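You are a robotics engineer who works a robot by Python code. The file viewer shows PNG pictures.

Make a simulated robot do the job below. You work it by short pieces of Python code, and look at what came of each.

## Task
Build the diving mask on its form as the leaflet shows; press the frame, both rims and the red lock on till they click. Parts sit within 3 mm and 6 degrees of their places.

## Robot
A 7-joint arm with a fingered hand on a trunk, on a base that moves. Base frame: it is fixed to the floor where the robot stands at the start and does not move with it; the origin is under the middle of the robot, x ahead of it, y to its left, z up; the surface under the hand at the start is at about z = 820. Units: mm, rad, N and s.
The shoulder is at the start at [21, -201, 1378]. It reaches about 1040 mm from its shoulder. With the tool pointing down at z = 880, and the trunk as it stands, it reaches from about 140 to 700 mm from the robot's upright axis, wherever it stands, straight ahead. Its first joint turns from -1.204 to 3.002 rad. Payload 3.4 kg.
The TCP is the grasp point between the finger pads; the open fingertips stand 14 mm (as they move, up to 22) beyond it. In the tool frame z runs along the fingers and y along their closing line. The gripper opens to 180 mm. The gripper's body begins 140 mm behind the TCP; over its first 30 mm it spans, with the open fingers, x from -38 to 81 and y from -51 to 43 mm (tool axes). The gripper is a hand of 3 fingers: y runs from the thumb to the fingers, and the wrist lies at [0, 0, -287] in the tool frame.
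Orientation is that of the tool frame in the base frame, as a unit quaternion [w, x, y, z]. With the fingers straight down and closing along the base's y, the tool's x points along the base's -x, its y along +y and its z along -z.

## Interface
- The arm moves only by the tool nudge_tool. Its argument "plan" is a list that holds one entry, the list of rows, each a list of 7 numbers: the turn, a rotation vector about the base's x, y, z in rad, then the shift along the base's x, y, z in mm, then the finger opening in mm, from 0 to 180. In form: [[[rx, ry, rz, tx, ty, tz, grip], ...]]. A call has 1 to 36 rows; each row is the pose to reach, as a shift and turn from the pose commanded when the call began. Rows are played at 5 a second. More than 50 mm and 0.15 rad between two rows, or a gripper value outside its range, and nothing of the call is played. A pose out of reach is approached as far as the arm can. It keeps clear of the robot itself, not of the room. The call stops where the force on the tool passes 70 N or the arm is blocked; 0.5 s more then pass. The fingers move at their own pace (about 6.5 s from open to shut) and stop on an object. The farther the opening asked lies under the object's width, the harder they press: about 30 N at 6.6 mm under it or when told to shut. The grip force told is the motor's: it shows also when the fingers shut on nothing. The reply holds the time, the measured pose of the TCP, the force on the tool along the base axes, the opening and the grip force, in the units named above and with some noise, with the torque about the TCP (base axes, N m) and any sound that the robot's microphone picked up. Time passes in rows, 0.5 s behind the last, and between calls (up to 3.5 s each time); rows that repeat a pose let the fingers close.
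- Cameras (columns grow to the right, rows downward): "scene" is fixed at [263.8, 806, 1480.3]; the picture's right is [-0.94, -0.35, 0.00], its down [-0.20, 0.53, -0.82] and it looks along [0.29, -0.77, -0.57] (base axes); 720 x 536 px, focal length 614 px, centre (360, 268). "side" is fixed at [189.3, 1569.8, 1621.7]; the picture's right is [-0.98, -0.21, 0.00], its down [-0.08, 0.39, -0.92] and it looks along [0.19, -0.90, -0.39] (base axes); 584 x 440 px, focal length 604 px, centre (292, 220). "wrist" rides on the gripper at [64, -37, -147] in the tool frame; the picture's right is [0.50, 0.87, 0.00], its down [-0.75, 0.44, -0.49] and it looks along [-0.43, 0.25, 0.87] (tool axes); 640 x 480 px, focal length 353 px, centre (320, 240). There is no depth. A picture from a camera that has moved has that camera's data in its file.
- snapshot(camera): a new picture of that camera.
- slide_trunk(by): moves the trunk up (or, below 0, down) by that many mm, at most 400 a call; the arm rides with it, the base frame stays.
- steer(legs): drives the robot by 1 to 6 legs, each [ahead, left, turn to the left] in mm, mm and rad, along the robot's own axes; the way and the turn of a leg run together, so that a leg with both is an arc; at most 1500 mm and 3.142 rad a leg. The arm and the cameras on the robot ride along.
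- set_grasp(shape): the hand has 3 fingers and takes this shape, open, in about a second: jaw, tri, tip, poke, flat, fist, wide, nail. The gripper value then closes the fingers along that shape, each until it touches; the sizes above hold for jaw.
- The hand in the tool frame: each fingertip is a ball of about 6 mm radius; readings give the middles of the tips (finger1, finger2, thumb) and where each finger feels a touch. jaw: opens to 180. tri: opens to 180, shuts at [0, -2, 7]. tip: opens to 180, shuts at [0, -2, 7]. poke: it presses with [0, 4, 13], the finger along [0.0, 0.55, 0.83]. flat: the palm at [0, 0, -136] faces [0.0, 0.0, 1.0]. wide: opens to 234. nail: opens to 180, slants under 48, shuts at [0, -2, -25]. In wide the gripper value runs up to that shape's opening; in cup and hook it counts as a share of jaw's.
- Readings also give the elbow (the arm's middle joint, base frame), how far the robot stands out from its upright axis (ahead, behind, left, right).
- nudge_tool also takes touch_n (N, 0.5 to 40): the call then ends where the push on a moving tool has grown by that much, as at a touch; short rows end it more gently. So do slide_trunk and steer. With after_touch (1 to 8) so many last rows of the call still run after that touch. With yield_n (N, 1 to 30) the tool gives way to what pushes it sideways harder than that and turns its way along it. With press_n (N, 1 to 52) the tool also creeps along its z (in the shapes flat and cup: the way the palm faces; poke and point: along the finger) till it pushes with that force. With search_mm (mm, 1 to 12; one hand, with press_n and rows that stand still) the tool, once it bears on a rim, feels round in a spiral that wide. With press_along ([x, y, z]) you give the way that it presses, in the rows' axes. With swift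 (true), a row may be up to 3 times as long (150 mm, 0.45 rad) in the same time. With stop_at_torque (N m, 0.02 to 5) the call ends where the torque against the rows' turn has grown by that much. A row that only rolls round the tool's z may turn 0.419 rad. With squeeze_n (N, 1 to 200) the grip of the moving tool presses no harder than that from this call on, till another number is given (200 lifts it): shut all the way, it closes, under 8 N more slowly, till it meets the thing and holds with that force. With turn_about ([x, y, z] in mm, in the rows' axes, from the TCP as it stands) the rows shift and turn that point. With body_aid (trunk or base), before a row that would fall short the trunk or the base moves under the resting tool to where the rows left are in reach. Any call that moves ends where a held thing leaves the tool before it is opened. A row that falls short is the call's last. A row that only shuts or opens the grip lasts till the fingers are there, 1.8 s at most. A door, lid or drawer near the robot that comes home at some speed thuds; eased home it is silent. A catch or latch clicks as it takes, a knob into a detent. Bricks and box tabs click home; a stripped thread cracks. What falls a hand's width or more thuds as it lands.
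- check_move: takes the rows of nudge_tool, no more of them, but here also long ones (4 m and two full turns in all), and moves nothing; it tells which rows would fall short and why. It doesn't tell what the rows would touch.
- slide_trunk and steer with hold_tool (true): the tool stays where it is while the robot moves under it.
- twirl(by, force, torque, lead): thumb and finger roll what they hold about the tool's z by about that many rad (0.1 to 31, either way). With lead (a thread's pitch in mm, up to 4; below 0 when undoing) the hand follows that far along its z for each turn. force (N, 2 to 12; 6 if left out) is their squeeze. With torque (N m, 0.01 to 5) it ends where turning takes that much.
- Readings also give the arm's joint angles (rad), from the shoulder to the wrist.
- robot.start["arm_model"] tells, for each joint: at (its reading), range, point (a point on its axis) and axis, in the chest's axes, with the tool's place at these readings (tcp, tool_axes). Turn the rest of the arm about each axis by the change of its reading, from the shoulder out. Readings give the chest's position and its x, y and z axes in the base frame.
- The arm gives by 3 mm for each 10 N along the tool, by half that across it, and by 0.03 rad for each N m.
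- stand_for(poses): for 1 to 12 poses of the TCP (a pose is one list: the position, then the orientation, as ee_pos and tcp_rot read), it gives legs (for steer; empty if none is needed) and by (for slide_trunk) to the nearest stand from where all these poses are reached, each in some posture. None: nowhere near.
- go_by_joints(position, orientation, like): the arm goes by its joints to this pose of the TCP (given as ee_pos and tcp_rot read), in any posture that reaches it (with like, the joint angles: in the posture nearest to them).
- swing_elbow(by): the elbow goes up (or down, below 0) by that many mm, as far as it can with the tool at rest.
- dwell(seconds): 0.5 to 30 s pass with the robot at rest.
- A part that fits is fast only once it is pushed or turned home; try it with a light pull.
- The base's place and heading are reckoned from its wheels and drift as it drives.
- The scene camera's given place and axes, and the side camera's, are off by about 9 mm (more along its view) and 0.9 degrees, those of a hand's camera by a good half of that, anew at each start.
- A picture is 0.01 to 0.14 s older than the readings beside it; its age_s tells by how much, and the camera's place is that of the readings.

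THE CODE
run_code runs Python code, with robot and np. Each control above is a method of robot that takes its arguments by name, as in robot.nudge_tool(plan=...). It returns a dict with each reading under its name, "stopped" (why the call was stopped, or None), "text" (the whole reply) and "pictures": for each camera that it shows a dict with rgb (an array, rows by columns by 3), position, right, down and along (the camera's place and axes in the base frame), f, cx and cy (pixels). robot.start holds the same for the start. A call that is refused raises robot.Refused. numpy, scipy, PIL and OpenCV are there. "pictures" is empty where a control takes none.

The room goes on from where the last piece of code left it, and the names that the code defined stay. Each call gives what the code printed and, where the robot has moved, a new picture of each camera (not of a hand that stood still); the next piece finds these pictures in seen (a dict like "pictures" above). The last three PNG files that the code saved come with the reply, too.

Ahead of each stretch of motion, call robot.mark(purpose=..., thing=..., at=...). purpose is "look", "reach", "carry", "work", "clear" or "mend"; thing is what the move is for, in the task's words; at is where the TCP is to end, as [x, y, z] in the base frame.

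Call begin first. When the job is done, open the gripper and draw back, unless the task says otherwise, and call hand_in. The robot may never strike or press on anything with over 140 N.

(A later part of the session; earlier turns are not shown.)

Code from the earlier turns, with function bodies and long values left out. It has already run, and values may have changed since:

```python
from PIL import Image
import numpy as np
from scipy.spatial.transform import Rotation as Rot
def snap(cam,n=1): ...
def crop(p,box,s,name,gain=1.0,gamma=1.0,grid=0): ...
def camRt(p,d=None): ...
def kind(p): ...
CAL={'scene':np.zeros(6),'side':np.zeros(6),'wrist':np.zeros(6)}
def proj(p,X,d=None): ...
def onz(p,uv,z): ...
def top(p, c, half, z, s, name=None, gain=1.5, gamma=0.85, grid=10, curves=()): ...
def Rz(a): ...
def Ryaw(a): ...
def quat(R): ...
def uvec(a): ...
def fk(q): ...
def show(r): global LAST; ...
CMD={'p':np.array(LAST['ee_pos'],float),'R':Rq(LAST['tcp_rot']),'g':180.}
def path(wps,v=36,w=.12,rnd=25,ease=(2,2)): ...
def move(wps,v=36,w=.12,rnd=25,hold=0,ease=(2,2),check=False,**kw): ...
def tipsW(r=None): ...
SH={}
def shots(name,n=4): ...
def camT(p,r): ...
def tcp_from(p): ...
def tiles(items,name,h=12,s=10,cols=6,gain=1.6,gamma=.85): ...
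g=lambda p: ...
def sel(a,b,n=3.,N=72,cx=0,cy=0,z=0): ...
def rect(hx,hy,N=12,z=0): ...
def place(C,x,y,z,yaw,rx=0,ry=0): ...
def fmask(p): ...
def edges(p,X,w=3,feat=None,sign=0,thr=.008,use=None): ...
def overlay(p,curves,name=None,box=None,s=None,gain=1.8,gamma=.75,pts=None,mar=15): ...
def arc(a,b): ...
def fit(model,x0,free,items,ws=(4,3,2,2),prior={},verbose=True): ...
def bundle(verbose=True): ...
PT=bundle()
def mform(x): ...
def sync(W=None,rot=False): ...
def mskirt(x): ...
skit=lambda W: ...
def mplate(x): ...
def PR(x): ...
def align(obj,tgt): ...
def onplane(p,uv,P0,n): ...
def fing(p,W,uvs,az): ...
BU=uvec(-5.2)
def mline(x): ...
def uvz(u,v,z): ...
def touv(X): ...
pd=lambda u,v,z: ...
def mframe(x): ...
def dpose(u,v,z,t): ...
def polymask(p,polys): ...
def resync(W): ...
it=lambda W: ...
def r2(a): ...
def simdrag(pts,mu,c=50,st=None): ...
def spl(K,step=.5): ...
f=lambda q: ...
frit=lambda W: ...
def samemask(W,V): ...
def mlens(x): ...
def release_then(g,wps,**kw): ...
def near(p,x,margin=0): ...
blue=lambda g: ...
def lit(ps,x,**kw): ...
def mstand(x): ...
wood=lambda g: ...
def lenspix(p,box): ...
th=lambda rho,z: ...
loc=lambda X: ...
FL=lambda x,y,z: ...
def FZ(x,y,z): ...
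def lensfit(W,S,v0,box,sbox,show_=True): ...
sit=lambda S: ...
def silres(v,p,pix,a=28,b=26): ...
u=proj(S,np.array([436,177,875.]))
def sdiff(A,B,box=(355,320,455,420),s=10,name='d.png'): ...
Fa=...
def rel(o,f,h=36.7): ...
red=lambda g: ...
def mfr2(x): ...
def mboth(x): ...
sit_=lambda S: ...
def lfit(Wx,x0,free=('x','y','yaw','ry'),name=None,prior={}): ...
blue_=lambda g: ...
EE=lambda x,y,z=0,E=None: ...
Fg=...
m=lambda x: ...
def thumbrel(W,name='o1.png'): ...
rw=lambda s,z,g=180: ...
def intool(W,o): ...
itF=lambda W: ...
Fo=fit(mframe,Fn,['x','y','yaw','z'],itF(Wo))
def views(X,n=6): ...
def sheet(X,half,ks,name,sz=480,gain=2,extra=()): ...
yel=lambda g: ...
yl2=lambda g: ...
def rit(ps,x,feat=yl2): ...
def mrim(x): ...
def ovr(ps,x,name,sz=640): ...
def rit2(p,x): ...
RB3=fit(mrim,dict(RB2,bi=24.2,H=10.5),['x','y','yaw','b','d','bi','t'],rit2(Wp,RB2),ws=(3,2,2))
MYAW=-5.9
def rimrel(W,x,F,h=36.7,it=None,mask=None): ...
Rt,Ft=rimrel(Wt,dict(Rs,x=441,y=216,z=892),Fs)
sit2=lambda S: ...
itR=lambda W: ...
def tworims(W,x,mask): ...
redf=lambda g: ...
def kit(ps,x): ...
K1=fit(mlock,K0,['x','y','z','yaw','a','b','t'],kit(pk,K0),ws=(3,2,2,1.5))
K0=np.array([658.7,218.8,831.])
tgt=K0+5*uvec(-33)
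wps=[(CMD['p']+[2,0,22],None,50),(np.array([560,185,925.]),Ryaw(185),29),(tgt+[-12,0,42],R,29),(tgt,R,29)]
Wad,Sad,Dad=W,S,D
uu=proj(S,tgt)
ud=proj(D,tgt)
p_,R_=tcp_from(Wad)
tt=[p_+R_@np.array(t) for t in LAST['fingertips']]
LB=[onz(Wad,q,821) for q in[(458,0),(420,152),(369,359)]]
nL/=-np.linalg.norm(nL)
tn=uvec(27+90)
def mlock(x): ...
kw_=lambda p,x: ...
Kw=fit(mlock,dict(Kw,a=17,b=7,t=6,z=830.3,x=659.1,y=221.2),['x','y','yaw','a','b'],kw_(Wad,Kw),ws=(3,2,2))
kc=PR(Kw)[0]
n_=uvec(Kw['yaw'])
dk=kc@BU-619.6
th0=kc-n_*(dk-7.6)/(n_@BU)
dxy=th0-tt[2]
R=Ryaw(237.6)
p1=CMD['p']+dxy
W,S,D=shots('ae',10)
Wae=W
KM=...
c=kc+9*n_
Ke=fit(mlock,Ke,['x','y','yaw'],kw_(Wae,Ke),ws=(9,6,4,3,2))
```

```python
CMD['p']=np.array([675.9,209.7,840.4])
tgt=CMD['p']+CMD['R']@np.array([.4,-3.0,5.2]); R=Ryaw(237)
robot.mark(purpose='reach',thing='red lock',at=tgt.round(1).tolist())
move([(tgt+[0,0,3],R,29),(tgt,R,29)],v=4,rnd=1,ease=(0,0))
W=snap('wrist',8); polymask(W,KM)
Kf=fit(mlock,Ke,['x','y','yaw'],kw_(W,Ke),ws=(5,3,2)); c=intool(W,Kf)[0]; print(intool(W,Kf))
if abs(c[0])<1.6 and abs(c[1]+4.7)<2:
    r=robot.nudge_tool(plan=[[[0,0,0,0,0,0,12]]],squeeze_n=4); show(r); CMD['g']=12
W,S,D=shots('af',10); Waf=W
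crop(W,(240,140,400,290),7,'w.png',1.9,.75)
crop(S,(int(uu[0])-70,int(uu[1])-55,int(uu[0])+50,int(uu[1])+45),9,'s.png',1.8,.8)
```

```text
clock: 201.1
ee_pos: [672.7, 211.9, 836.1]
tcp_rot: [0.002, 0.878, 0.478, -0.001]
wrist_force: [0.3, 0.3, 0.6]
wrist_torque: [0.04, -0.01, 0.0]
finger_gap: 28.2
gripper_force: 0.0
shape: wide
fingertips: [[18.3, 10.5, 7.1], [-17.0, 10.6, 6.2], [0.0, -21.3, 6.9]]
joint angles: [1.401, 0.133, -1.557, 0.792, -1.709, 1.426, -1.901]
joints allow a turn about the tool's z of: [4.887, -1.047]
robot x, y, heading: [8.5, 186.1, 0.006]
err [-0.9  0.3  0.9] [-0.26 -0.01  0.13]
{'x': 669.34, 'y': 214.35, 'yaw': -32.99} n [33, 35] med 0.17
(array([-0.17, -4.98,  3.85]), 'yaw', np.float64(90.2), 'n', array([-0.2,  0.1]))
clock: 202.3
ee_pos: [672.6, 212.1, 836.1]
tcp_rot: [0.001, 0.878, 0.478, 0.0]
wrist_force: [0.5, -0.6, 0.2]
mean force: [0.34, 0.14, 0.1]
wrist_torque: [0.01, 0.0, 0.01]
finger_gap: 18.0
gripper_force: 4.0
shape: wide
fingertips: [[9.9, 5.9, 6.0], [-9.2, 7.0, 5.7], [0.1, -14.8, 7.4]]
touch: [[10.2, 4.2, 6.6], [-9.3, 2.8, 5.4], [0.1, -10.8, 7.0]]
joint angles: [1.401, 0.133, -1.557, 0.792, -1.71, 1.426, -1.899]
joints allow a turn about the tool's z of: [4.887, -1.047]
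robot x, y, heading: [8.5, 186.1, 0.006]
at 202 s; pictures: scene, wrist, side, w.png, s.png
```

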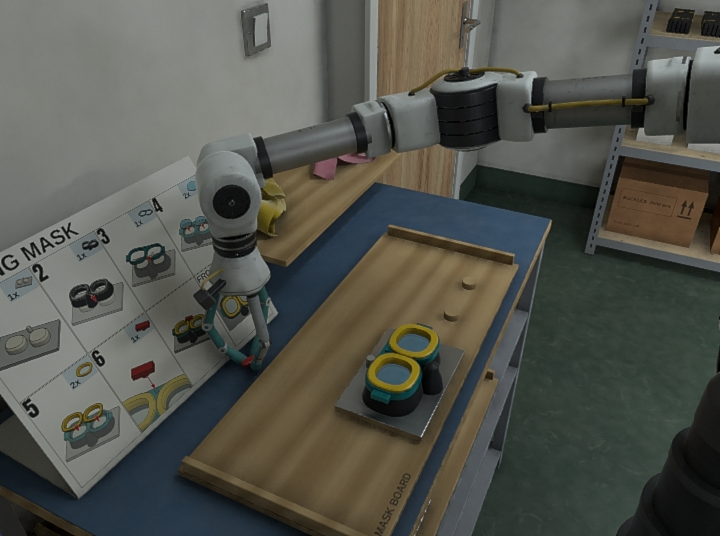

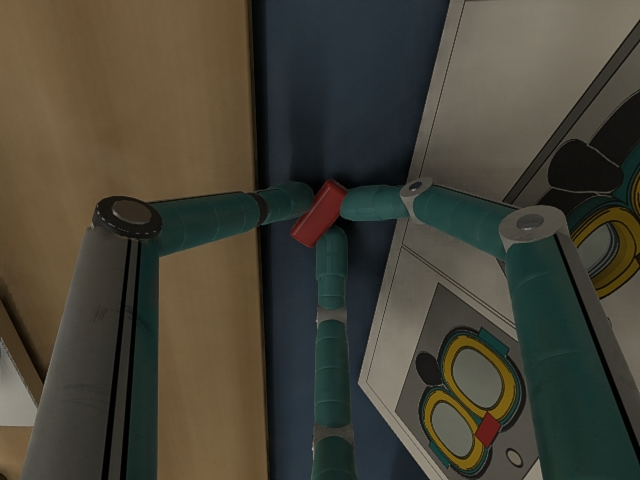

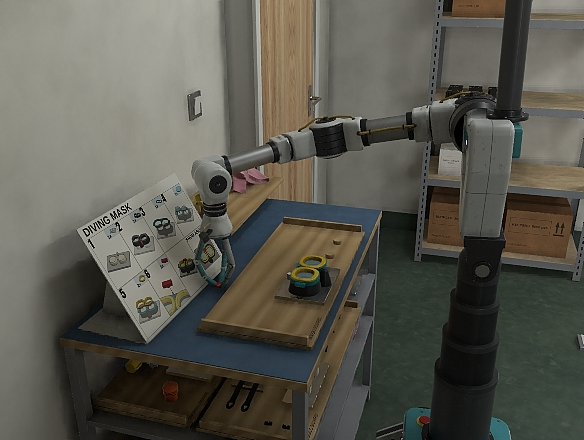

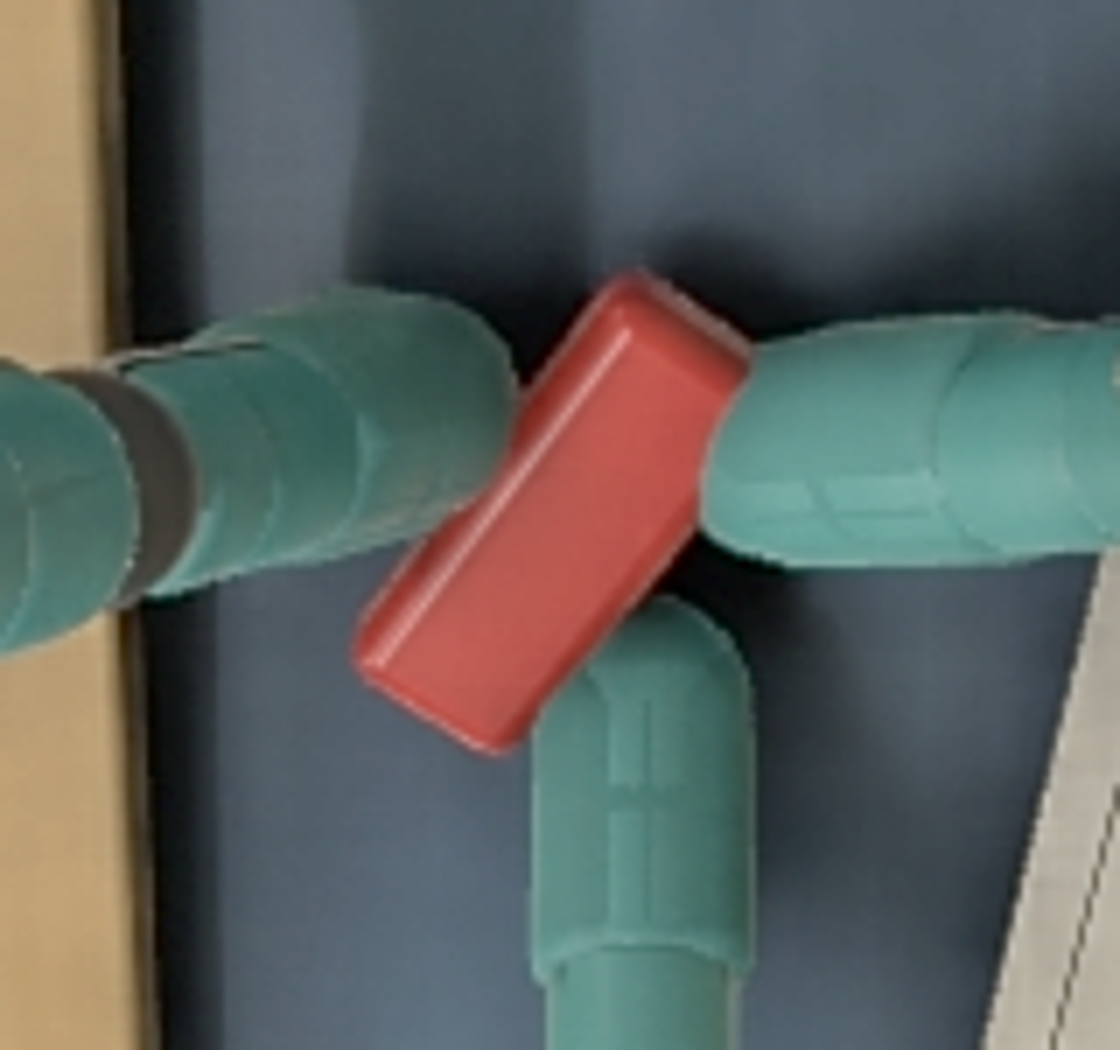

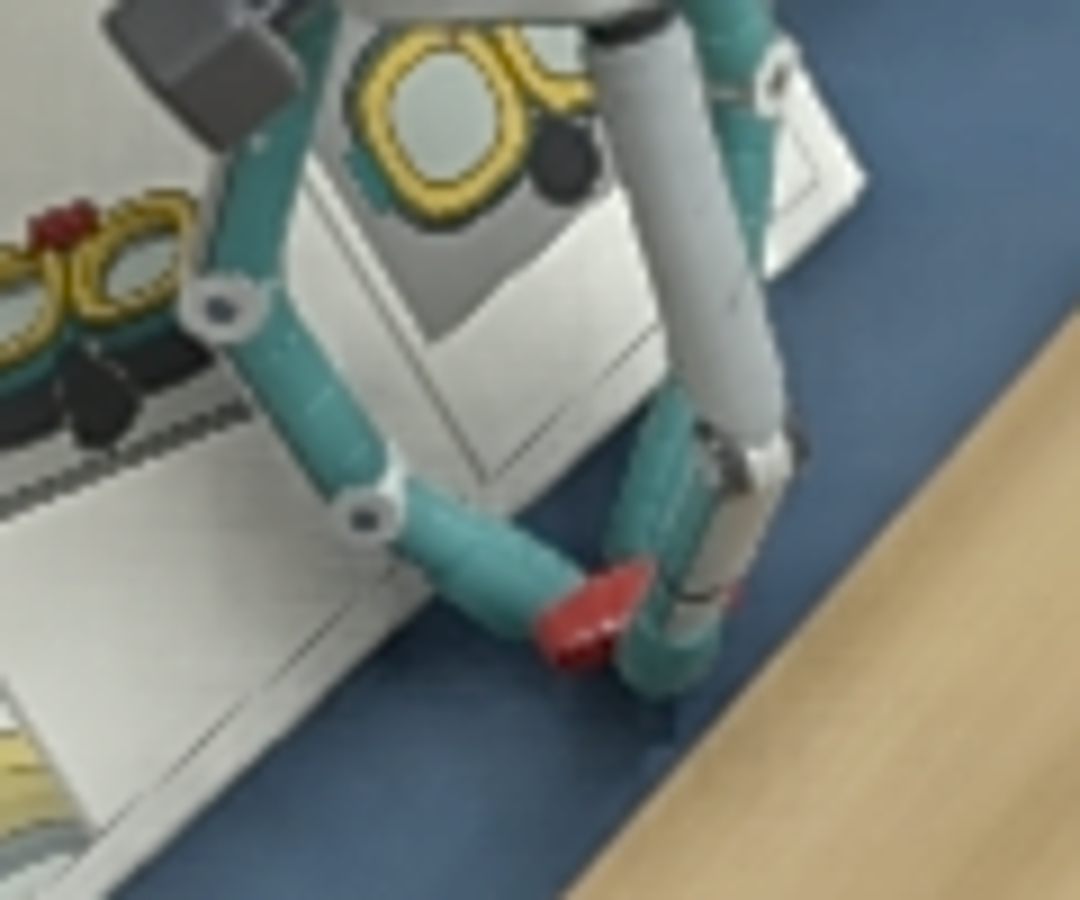

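```python
Saf,Daf=S,D; Sae=SH['ae']['S']
im=Image.new('RGB',(1680,1120))
im.paste(crop(Wae,(282,163,352,243),12,'_.png',2.2,.8),(0,0)); im.paste(crop(Waf,(284,173,354,253),12,'_.png',2.2,.8),(840,0)); im.crop((0,0,1680,960)).save('w.png')
q=proj(Saf,np.array([669,213,829.])).astype(int); b=(q[0]-20,q[1]-16,q[0]+20,q[1]+16); print(b)
q=proj(Daf,np.array([669,213,829.])).astype(int); bd=(q[0]-13,q[1]-10,q[0]+13,q[1]+10); print(bd)
im=Image.new('RGB',(1600,1250))
im.paste(crop(Sae,b,20,'_.png',2,.8),(0,0)); im.paste(crop(Saf,b,20,'_.png',2,.8),(800,0))
im.paste(crop(SH['ae']['D'],bd,30,'_.png',2,.8),(0,640)); im.paste(crop(Daf,bd,30,'_.png',2,.8),(800,640))
import os; os.remove('_.png'); im.save('s.png')
```

```text
(np.int64(232), np.int64(345), np.int64(272), np.int64(377))
(np.int64(207), np.int64(274), np.int64(233), np.int64(294))
at 202 s; pictures: w.png, s.png
```

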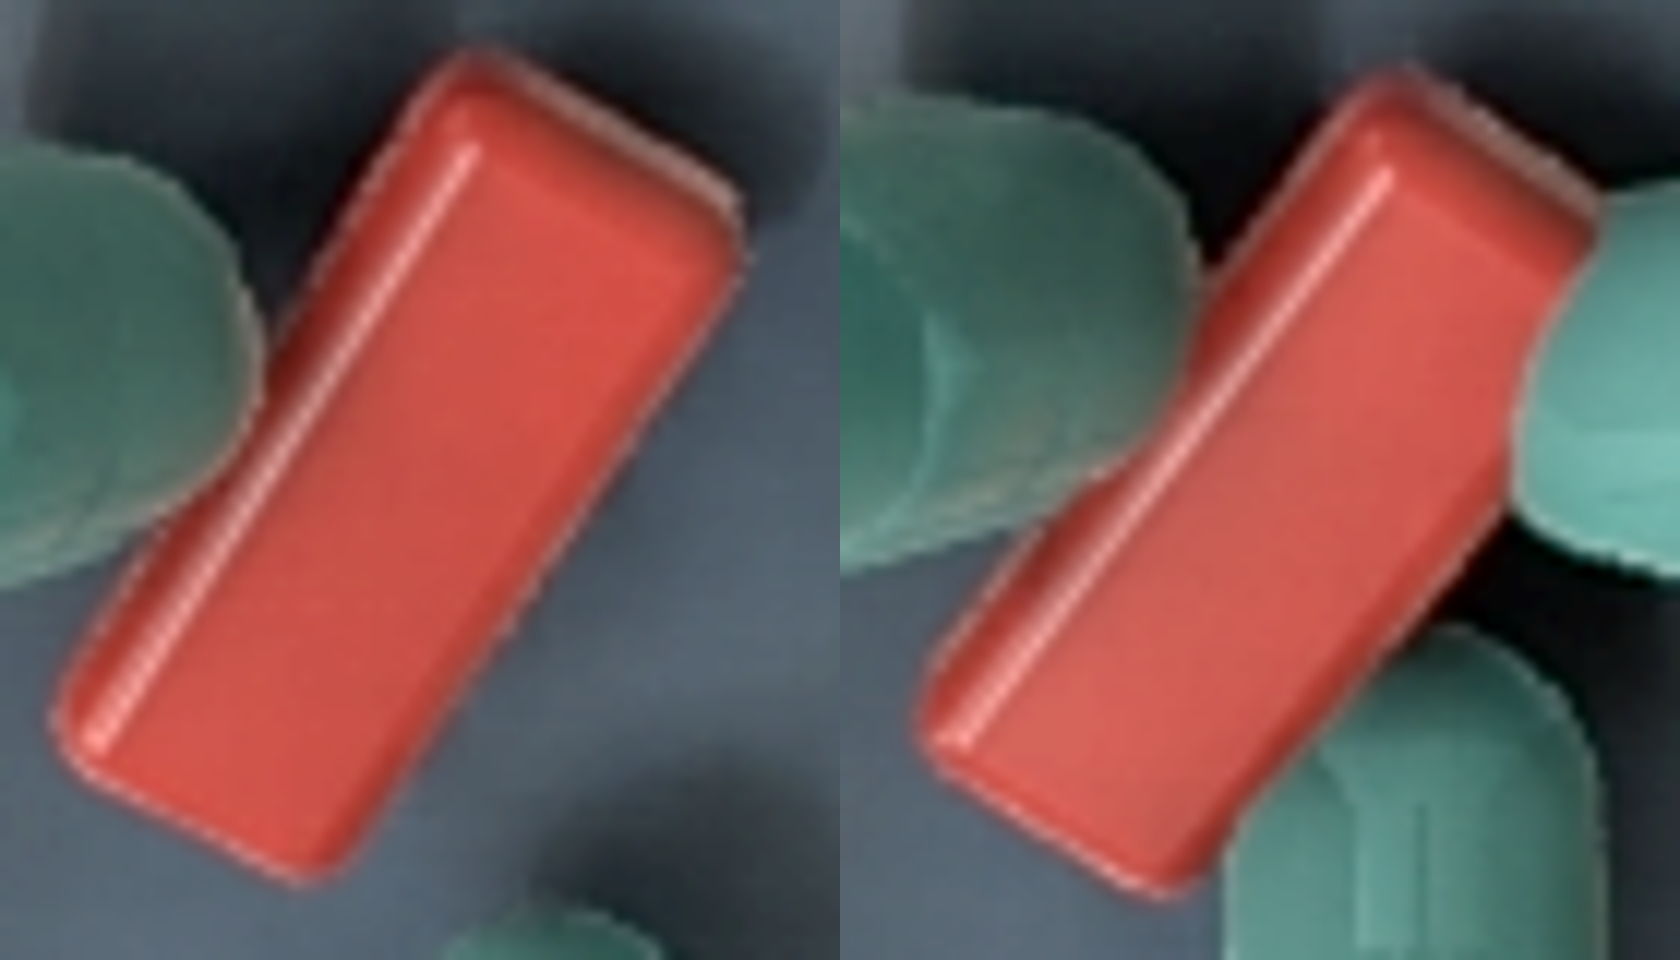

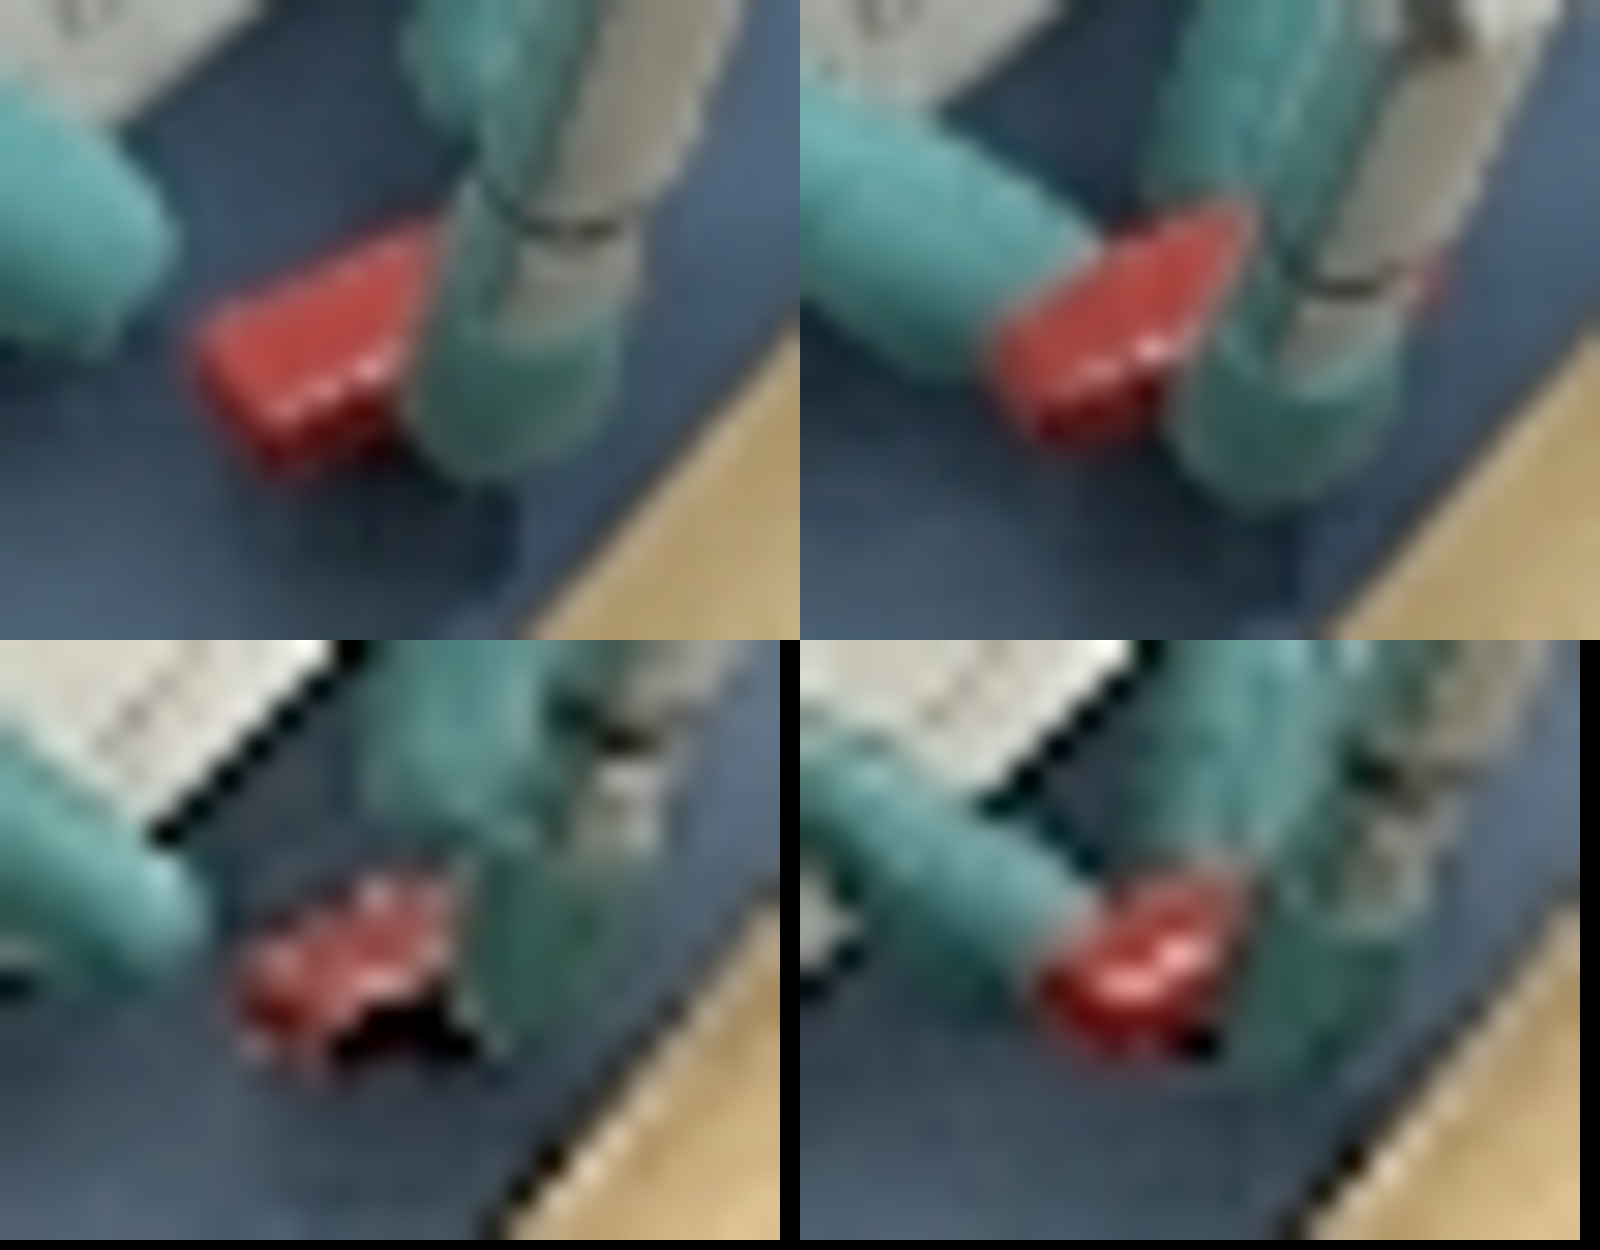

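```python
from scipy.spatial import ConvexHull
def rbox_sil(p,x,N=90):
    """silhouette of a rounded box as 3D points, ccw from above; z is the bar's centre"""
    c,R=PR(x); r=x['r']; t=camRt(p,CAL[kind(p)])[1]
    V=np.array([[i*(x['b']-r),j*(x['a']-r),k*(x['h']-r)] for i in(1,-1) for j in(1,-1) for k in(1,-1)])@R.T+c
    w=(t-c)/np.linalg.norm(t-c); e1=R[:,0]-w*(w@R[:,0]); e1/=np.linalg.norm(e1); e2=np.cross(w,e1); dist=np.linalg.norm(t-c)
    s=dist/((t-V)@w); Q=np.c_[(V-t)@e1*s,(V-t)@e2*s]
    an=np.linspace(0,2*np.pi,48,endpoint=False); P2=np.concatenate([q+r*k*np.c_[np.cos(an),np.sin(an)] for q,k in zip(Q,s)])
    eq=ConvexHull(P2).equations; an=np.arange(N)*2*np.pi/N; d=np.c_[np.cos(an)*x['b'],np.sin(an)*x['a']]; d/=np.linalg.norm(d,axis=1,keepdims=True)
    den=d@eq[:,:2].T; rr=np.where(den>1e-9,-eq[:,2]/np.maximum(den,1e-9),1e9).min(1)
    return c+(d[:,:1]*e1+d[:,1:]*e2)*rr[:,None]
def kfit(ps,x,free,ws=(3,2,2),prior={},feats=None):
    m=lambda x:{i:rbox_sil(p,x) for i,p in enumerate(ps)}
    return fit(m,x,free,[(p,i,dict(feat=(feats or [red]*9)[i],sign=-1,thr=.02)) for i,p in enumerate(ps)],ws=ws,prior=prior)
B0=dict(x=Ke['x'],y=Ke['y'],z=827.3,yaw=Ke['yaw'],a=17.2,b=7.1,h=3,r=1.8,rx=0,ry=0)
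Be=kfit([Wae],B0,['x','y','yaw','a','b','r']); Bd=kfit([Wad],dict(B0,x=Kw['x'],y=Kw['y']),['x','y','yaw','a','b','r'])
B0.update(a=(Be['a']+Bd['a'])/2,b=(Be['b']+Bd['b'])/2,r=(Be['r']+Bd['r'])/2)
Be2=kfit([Wae],dict(Be,**{k:B0[k] for k in 'abr'}),['x','y','z','yaw','rx','ry']); Bd2=kfit([Wad],dict(Bd,**{k:B0[k] for k in 'abr'}),['x','y','z','yaw','rx','ry'])
KM2=[[(0,180),(255,188),(285,178),(305,182),(313,194),(312,204),(307,212),(270,226),(160,255),(160,480),(0,480)],[(338,210),(341,198),(348,188),(410,176),(640,200),(640,480),(520,480),(505,250),(400,222),(345,222)]]
polymask(Waf,KM2)
p_,R_=tcp_from(Waf); c=p_+R_@np.array([0,-3.8,7.]); print(p_)
Bf=kfit([Waf],dict(B0,x=c[0],y=c[1],z=c[2],yaw=-37),['x','y','yaw'],ws=(5,3,2)); print(intool(Waf,Bf))
Bf2=kfit([Waf],Bf,['x','y','z','yaw','rx','ry']); print(intool(Waf,Bf2))
overlay(Waf,[rbox_sil(Waf,Bf2)],'o1.png',box=(280,170,360,255),s=11)
# stud, relative to the frame, in three wrist pictures
circ=lambda r,z:sel(r,r,2,z=z)[::2]
ims=[]
for k,F in(('a',Fa),('g',Fg),('t',Ft),('o',Fo)):
    pc,Rf=PR(F); c=pc+Rf@np.array([26.5,0,0]); p=SH[k]['W']
    a=overlay(p,[c+circ(3.2,0),c+circ(2.5,3)],gain=2.6,mar=7); ims.append(a.resize((420,420)))
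im=Image.new('RGB',(1680,420));[im.paste(a,(420*i,0)) for i,a in enumerate(ims)];im.save('st.png')
```

```text
{'x': 669.28, 'y': 215.31, 'yaw': -32.97, 'a': 17.56, 'b': 7.26, 'r': 3.32} n [78] med 0.09
{'x': 659.31, 'y': 221.15, 'yaw': -31.82, 'a': 17.7, 'b': 7.33, 'r': 3.15} n [74] med 0.04
{'x': 669.27, 'y': 215.14, 'z': 826.94, 'yaw': -32.93, 'rx': 0.11, 'ry': 0.06} n [78] med 0.08
{'x': 659.32, 'y': 221.36, 'z': 827.81, 'yaw': -31.81, 'rx': -0.06, 'ry': -0.29} n [74] med 0.04
[673.60359761 211.96015604 834.12316209]
{'x': 670.06, 'y': 213.15, 'yaw': -37.04} n [61] med 0.15
(array([-0.9 , -3.64,  7.  ]), 'yaw', np.float64(94.2), 'n', array([-0.2,  0.1]))
{'x': 670.05, 'y': 213.36, 'z': 827.63, 'yaw': -37.05, 'rx': -2.6, 'ry': -4.33} n [60] med 0.09
(array([-0.73, -3.75,  6.49]), 'yaw', np.float64(94.3), 'n', array([-0.3, -5. ]))
at 202 s; pictures: o1.png, st.png
```

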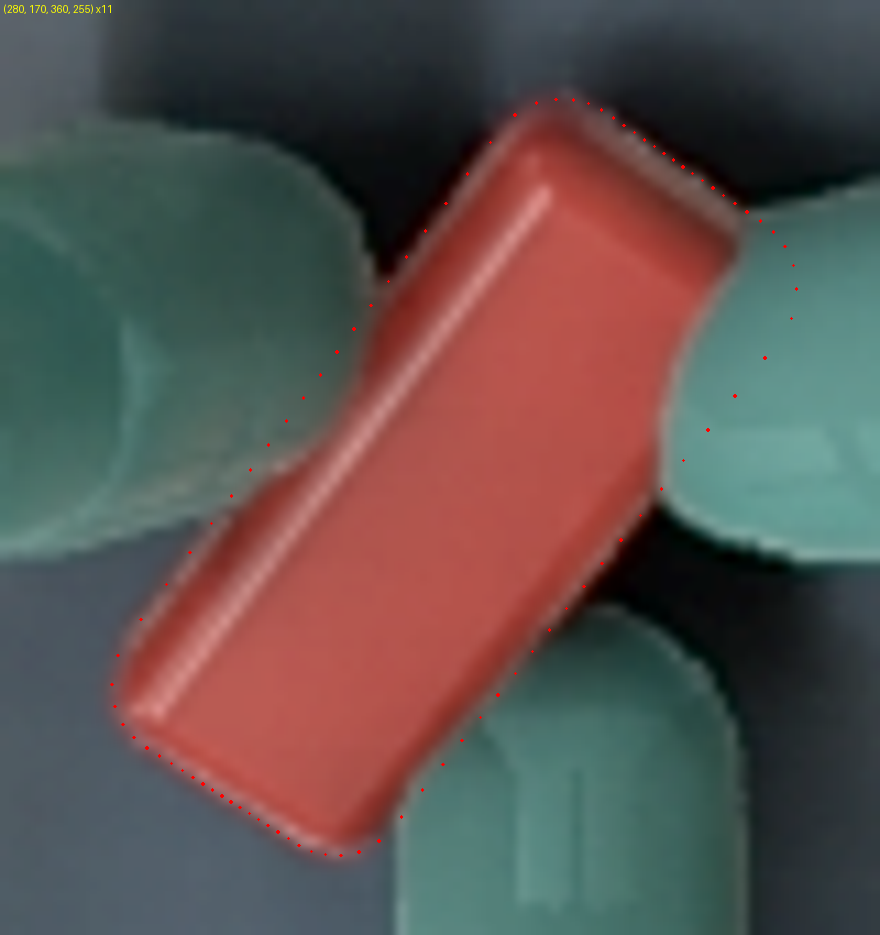

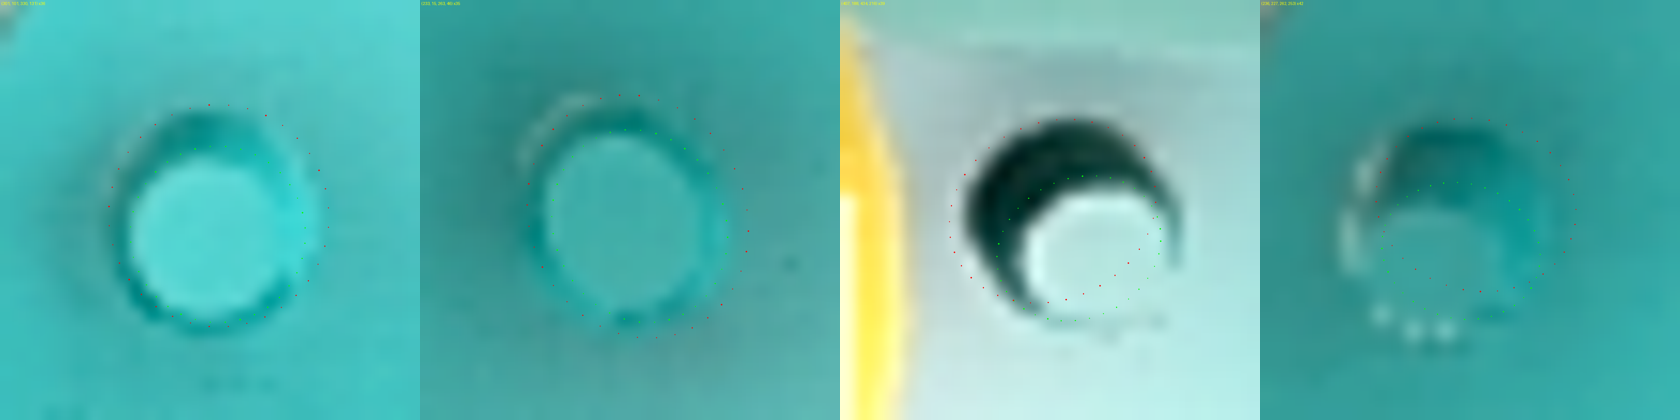

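```python
def tcp_for(W,o,tg):
    p_,R_=tcp_from(W); p,Ro=PR(o); q,Q=PR(tg); Dm=Q@Ro.T; return q+Dm@(p_-p),Dm@R_
STUD=np.array([463.4,175.1,883.5])
tgt,R=tcp_for(Waf,Bf2,dict(x=STUD[0],y=STUD[1],z=898.0,yaw=MYAW,rx=0,ry=0)); print(tgt,np.degrees(np.arccos(-R[2,2])))
CMD['p']=np.array([673.1,211.9,835.3])
robot.mark(purpose='carry',thing='red lock',at=[*tgt[:2].round(1),899])
Rm=Rot.from_rotvec(.55*Rot.from_matrix(R@CMD['R'].T).as_rotvec()).as_matrix()@CMD['R']
wps=[(CMD['p']+[0,0,30],None,12),(np.array([570,195,912.]),Rm,12),(tgt+[3,0,10],R,12),(tgt,R,12)]
move(wps,v=32,w=.12,rnd=20,ease=(3,2),check=True)
move(wps,v=32,w=.12,rnd=20,ease=(3,2))
W,S,D=shots('ag',10); Wag,Sag=W,S
crop(W,(160,60,440,340),4,'w.png',1.8,.75)
crop(S,(int(u[0])-80,int(u[1])-70,int(u[0])+50,int(u[1])+45),9,'s.png',1.6,.8)
```

```text
[467.72304413 175.74361685 904.13870239] 4.990191607883198
11 every row is in reach
fingertips at the last pose, as now bent (base frame): [[474.0, 185.0, 899.0], [475.0, 166.0, 899.0], [453.0, 175.0, 899.0]]
clock: 205.1
ee_pos: [467.4, 174.5, 906.0]
tcp_rot: [-0.031, 0.718, 0.694, -0.031]
wrist_force: [-1.0, -0.4, -0.4]
wrist_torque: [0.03, 0.04, 0.0]
finger_gap: 16.9
gripper_force: 3.3
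shape: wide
fingertips: [[9.7, 7.0, 5.7], [-8.2, 7.2, 6.2], [0.0, -15.9, 7.6]]
touch: [[10.1, 2.2, 5.6], [-7.7, 1.6, 6.1], [0.5, -12.3, 6.5]]
joint angles: [1.45, 0.49, -1.55, 1.677, -1.63, 1.569, -1.923]
joints allow a turn about the tool's z of: [4.887, -1.047]
robot x, y, heading: [8.5, 186.1, 0.006]
err [-0.3 -1.2  1.9] [ 0.24  0.04 -0.29]
at 205 s; pictures: scene, wrist, side, w.png, s.png
```

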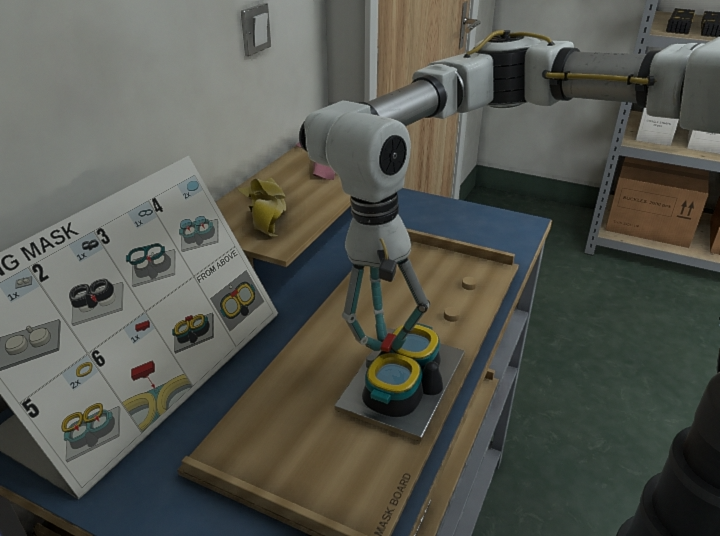

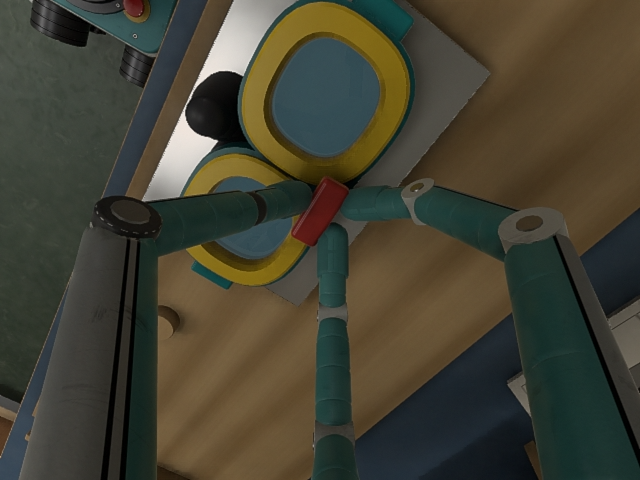

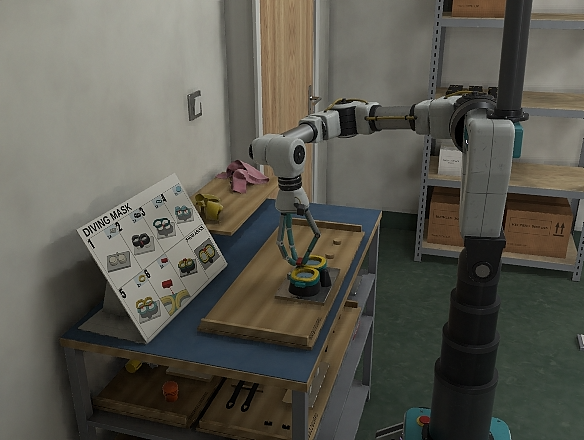

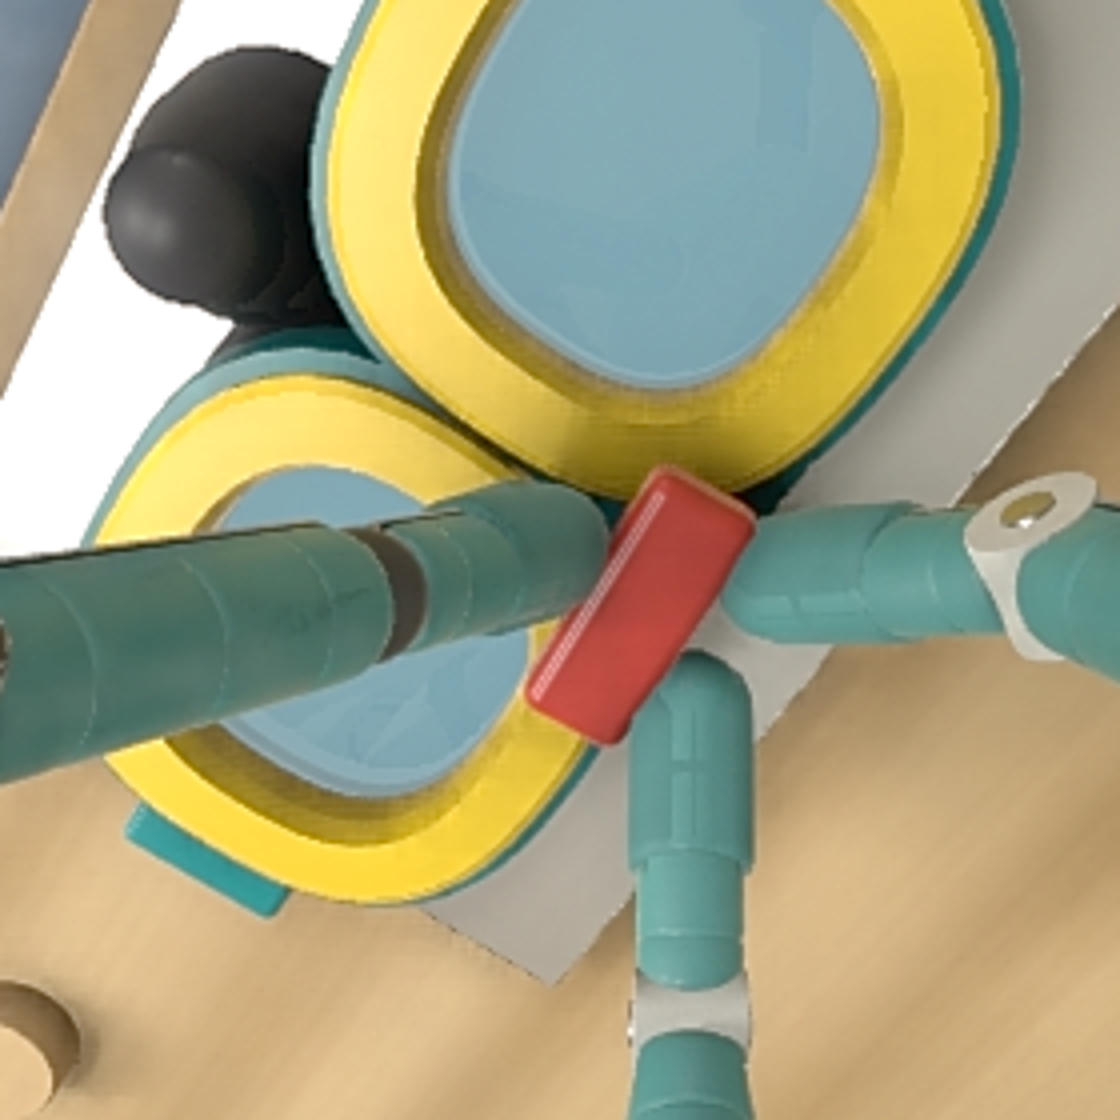

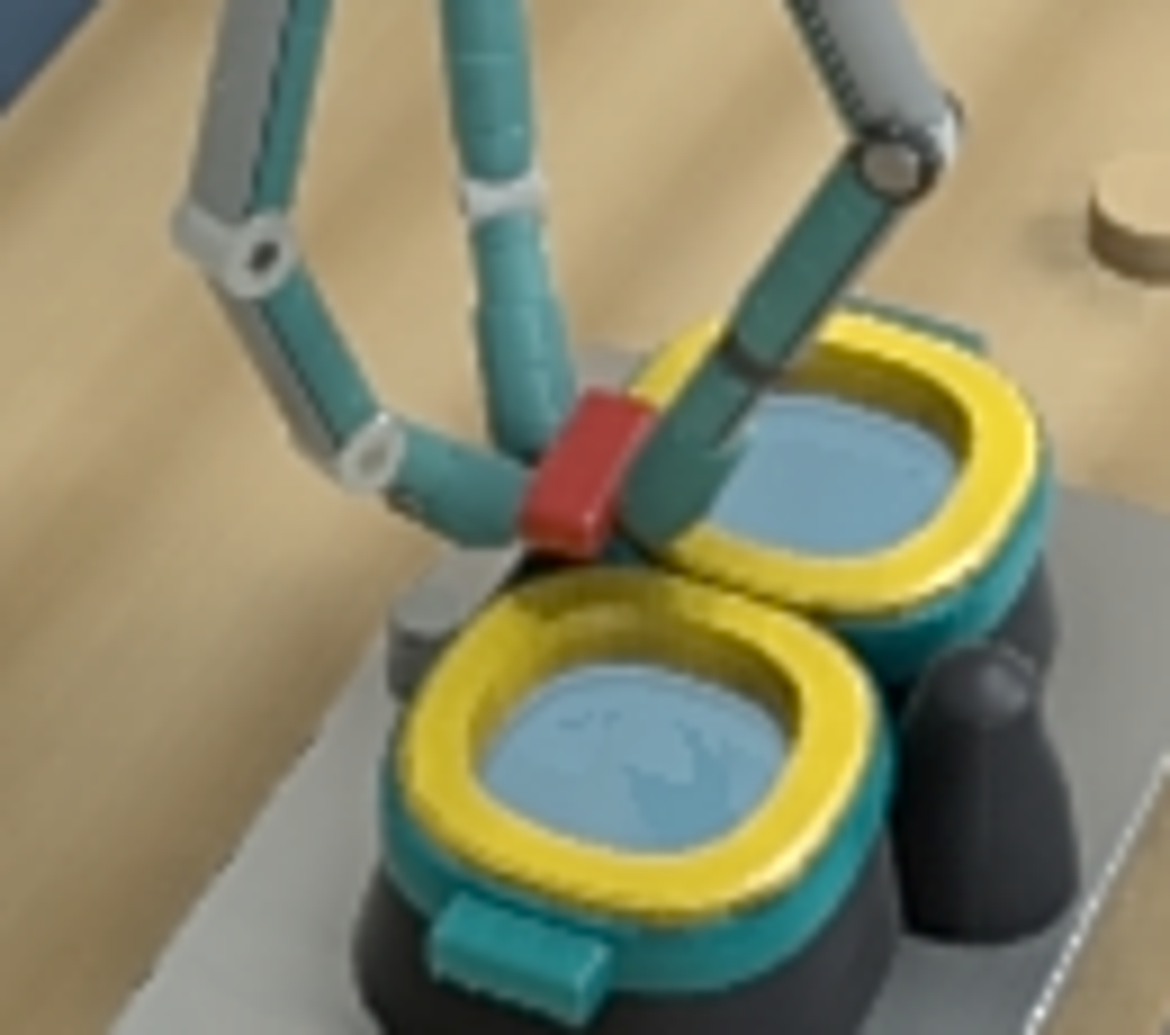

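```python
Wag,Sag,Dag=shots('ag',10)
def mrims(x):
    d={}
    for n,s in(('L',1),('R',-1)):
        c=np.array([x['x'],x['y'],0])+Rz(x['yaw'])@np.array([0,s*x['h'],0])
        for k,v in mrim(dict(RB3,x=c[0],y=c[1],z=x['z']+3.4,yaw=x['yaw'])).items(): d[n+k]=v
    return d
def rims_it(p,x):
    o=[]
    for n,s in(('L',1),('R',-1)):
        c=np.array([x['x'],x['y'],0])+Rz(x['yaw'])@np.array([0,s*x['h'],0]); away=~(arc(245,295) if s>0 else arc(65,115))
        for _,k,kw in rit2(p,dict(RB3,x=c[0],y=c[1],z=887,yaw=x['yaw'])):
            kw=dict(kw)
            if k!='it': kw['use']=kw['use']&away
            if k=='b' and kind(p)!='wrist': continue
            o.append((p,n+k,kw))
    return o
rg=lambda g:(g[...,0]-g[...,1])
def lockrel(W,S,B,M,name=''):
    polymask(W,KM2+[[(316,222),(348,222),(355,480),(310,480)],[(325,172),(352,186),(315,250),(287,235)]])
    M=fit(mrims,M,['x','y','z','yaw'],rims_it(W,M),ws=(6,4,3,2))
    polymask(W,KM2[:1])
    B1=kfit([W],B,['x','y','yaw'],ws=(6,4,3,2),feats=[rg])
    m=lambda x:{0:rbox_sil(W,x)}
    B2=fit(m,B1,['x','y','z','yaw','rx','ry'],[(W,0,dict(thr=.02))],ws=(1.5,1.5,1.2))
    print(intool(W,B2),'rel stud',rel(B2,M,0)[0]-[26.6,0,0],rel(B2,M,0)[1])
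    C=mrims(M); st_=PR(M)[0]+PR(M)[1]@np.array([26.6,0,3.3])
    overlay(W,[rbox_sil(W,B2),C['Lit'],C['Lt'],C['Rit'],C['Rt'],st_+circ(3,0)],'o1.png',box=(265,150,375,265),s=9)
    return B2,M
p_,R_=tcp_from(Wag); c=p_+R_@np.array([-.5,-4.5,6.]); print(p_)
Bg,Mg=lockrel(Wag,Sag,dict(Bf2,x=c[0],y=c[1],z=c[2],yaw=-3,rx=0,ry=0),dict(x=436.9,y=177.8,z=883.5,yaw=-5.9,h=36.7))
Ms=fit(mrims,dict(x=435.5,y=179,z=883.5,yaw=-5.9,h=36.7),['x','y','yaw'],rims_it(Sad,dict(x=435.5,y=179,z=883.5,yaw=-5.9,h=36.7)),ws=(2,2,1.5))
def transfer(B,M,M2):
    p,R=PR(M); q,Q=PR(M2); c=q+Q@R.T@(PR(B)[0]-p); return dict(B,x=c[0],y=c[1],z=c[2],yaw=B['yaw']+M2['yaw']-M['yaw'])
Bs0=transfer(Bg,Mg,Ms)
Bs=kfit([Sag],Bs0,['x','y'],ws=(3,2,1.5),feats=[rg]); print('scene rel',rel(Bs,Ms,0)[0]-[26.6,0,0])
overlay(Sag,[rbox_sil(Sag,Bs0),rbox_sil(Sag,Bs),mrims(Ms)['Lit'],mrims(Ms)['Rit']],'o2.png',box=(368,325,412,365),s=24)
```

```text
[467.45267549 175.99609876 904.64180035]
{'x': 436.79, 'y': 181.41, 'z': 884.34, 'yaw': -5.93} n [55, 0, 0, 57, 31, 5, 10, 27] med 0.25
{'x': 461.71, 'y': 176.47, 'yaw': -0.69} n [58] med 0.17
{'x': 462.6, 'y': 174.51, 'z': 894.3, 'yaw': -1.49, 'rx': -3.33, 'ry': 2.83} n [75] med 0.12
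(array([-1.61, -3.87, 10.73]), 'yaw', np.float64(89.6), 'n', array([ 3.2, -2.3])) rel stud [-0.21 -4.2   9.97] 4.4
{'x': 435.56, 'y': 178.75, 'yaw': -5.99} n [26, 34, 37, 37, 35, 37] med 0.14
{'x': 462.98, 'y': 167.84} n [90] med 0.36
scene rel [ 1.8  -7.99  9.97]
at 205 s; pictures: o1.png, o2.png
```

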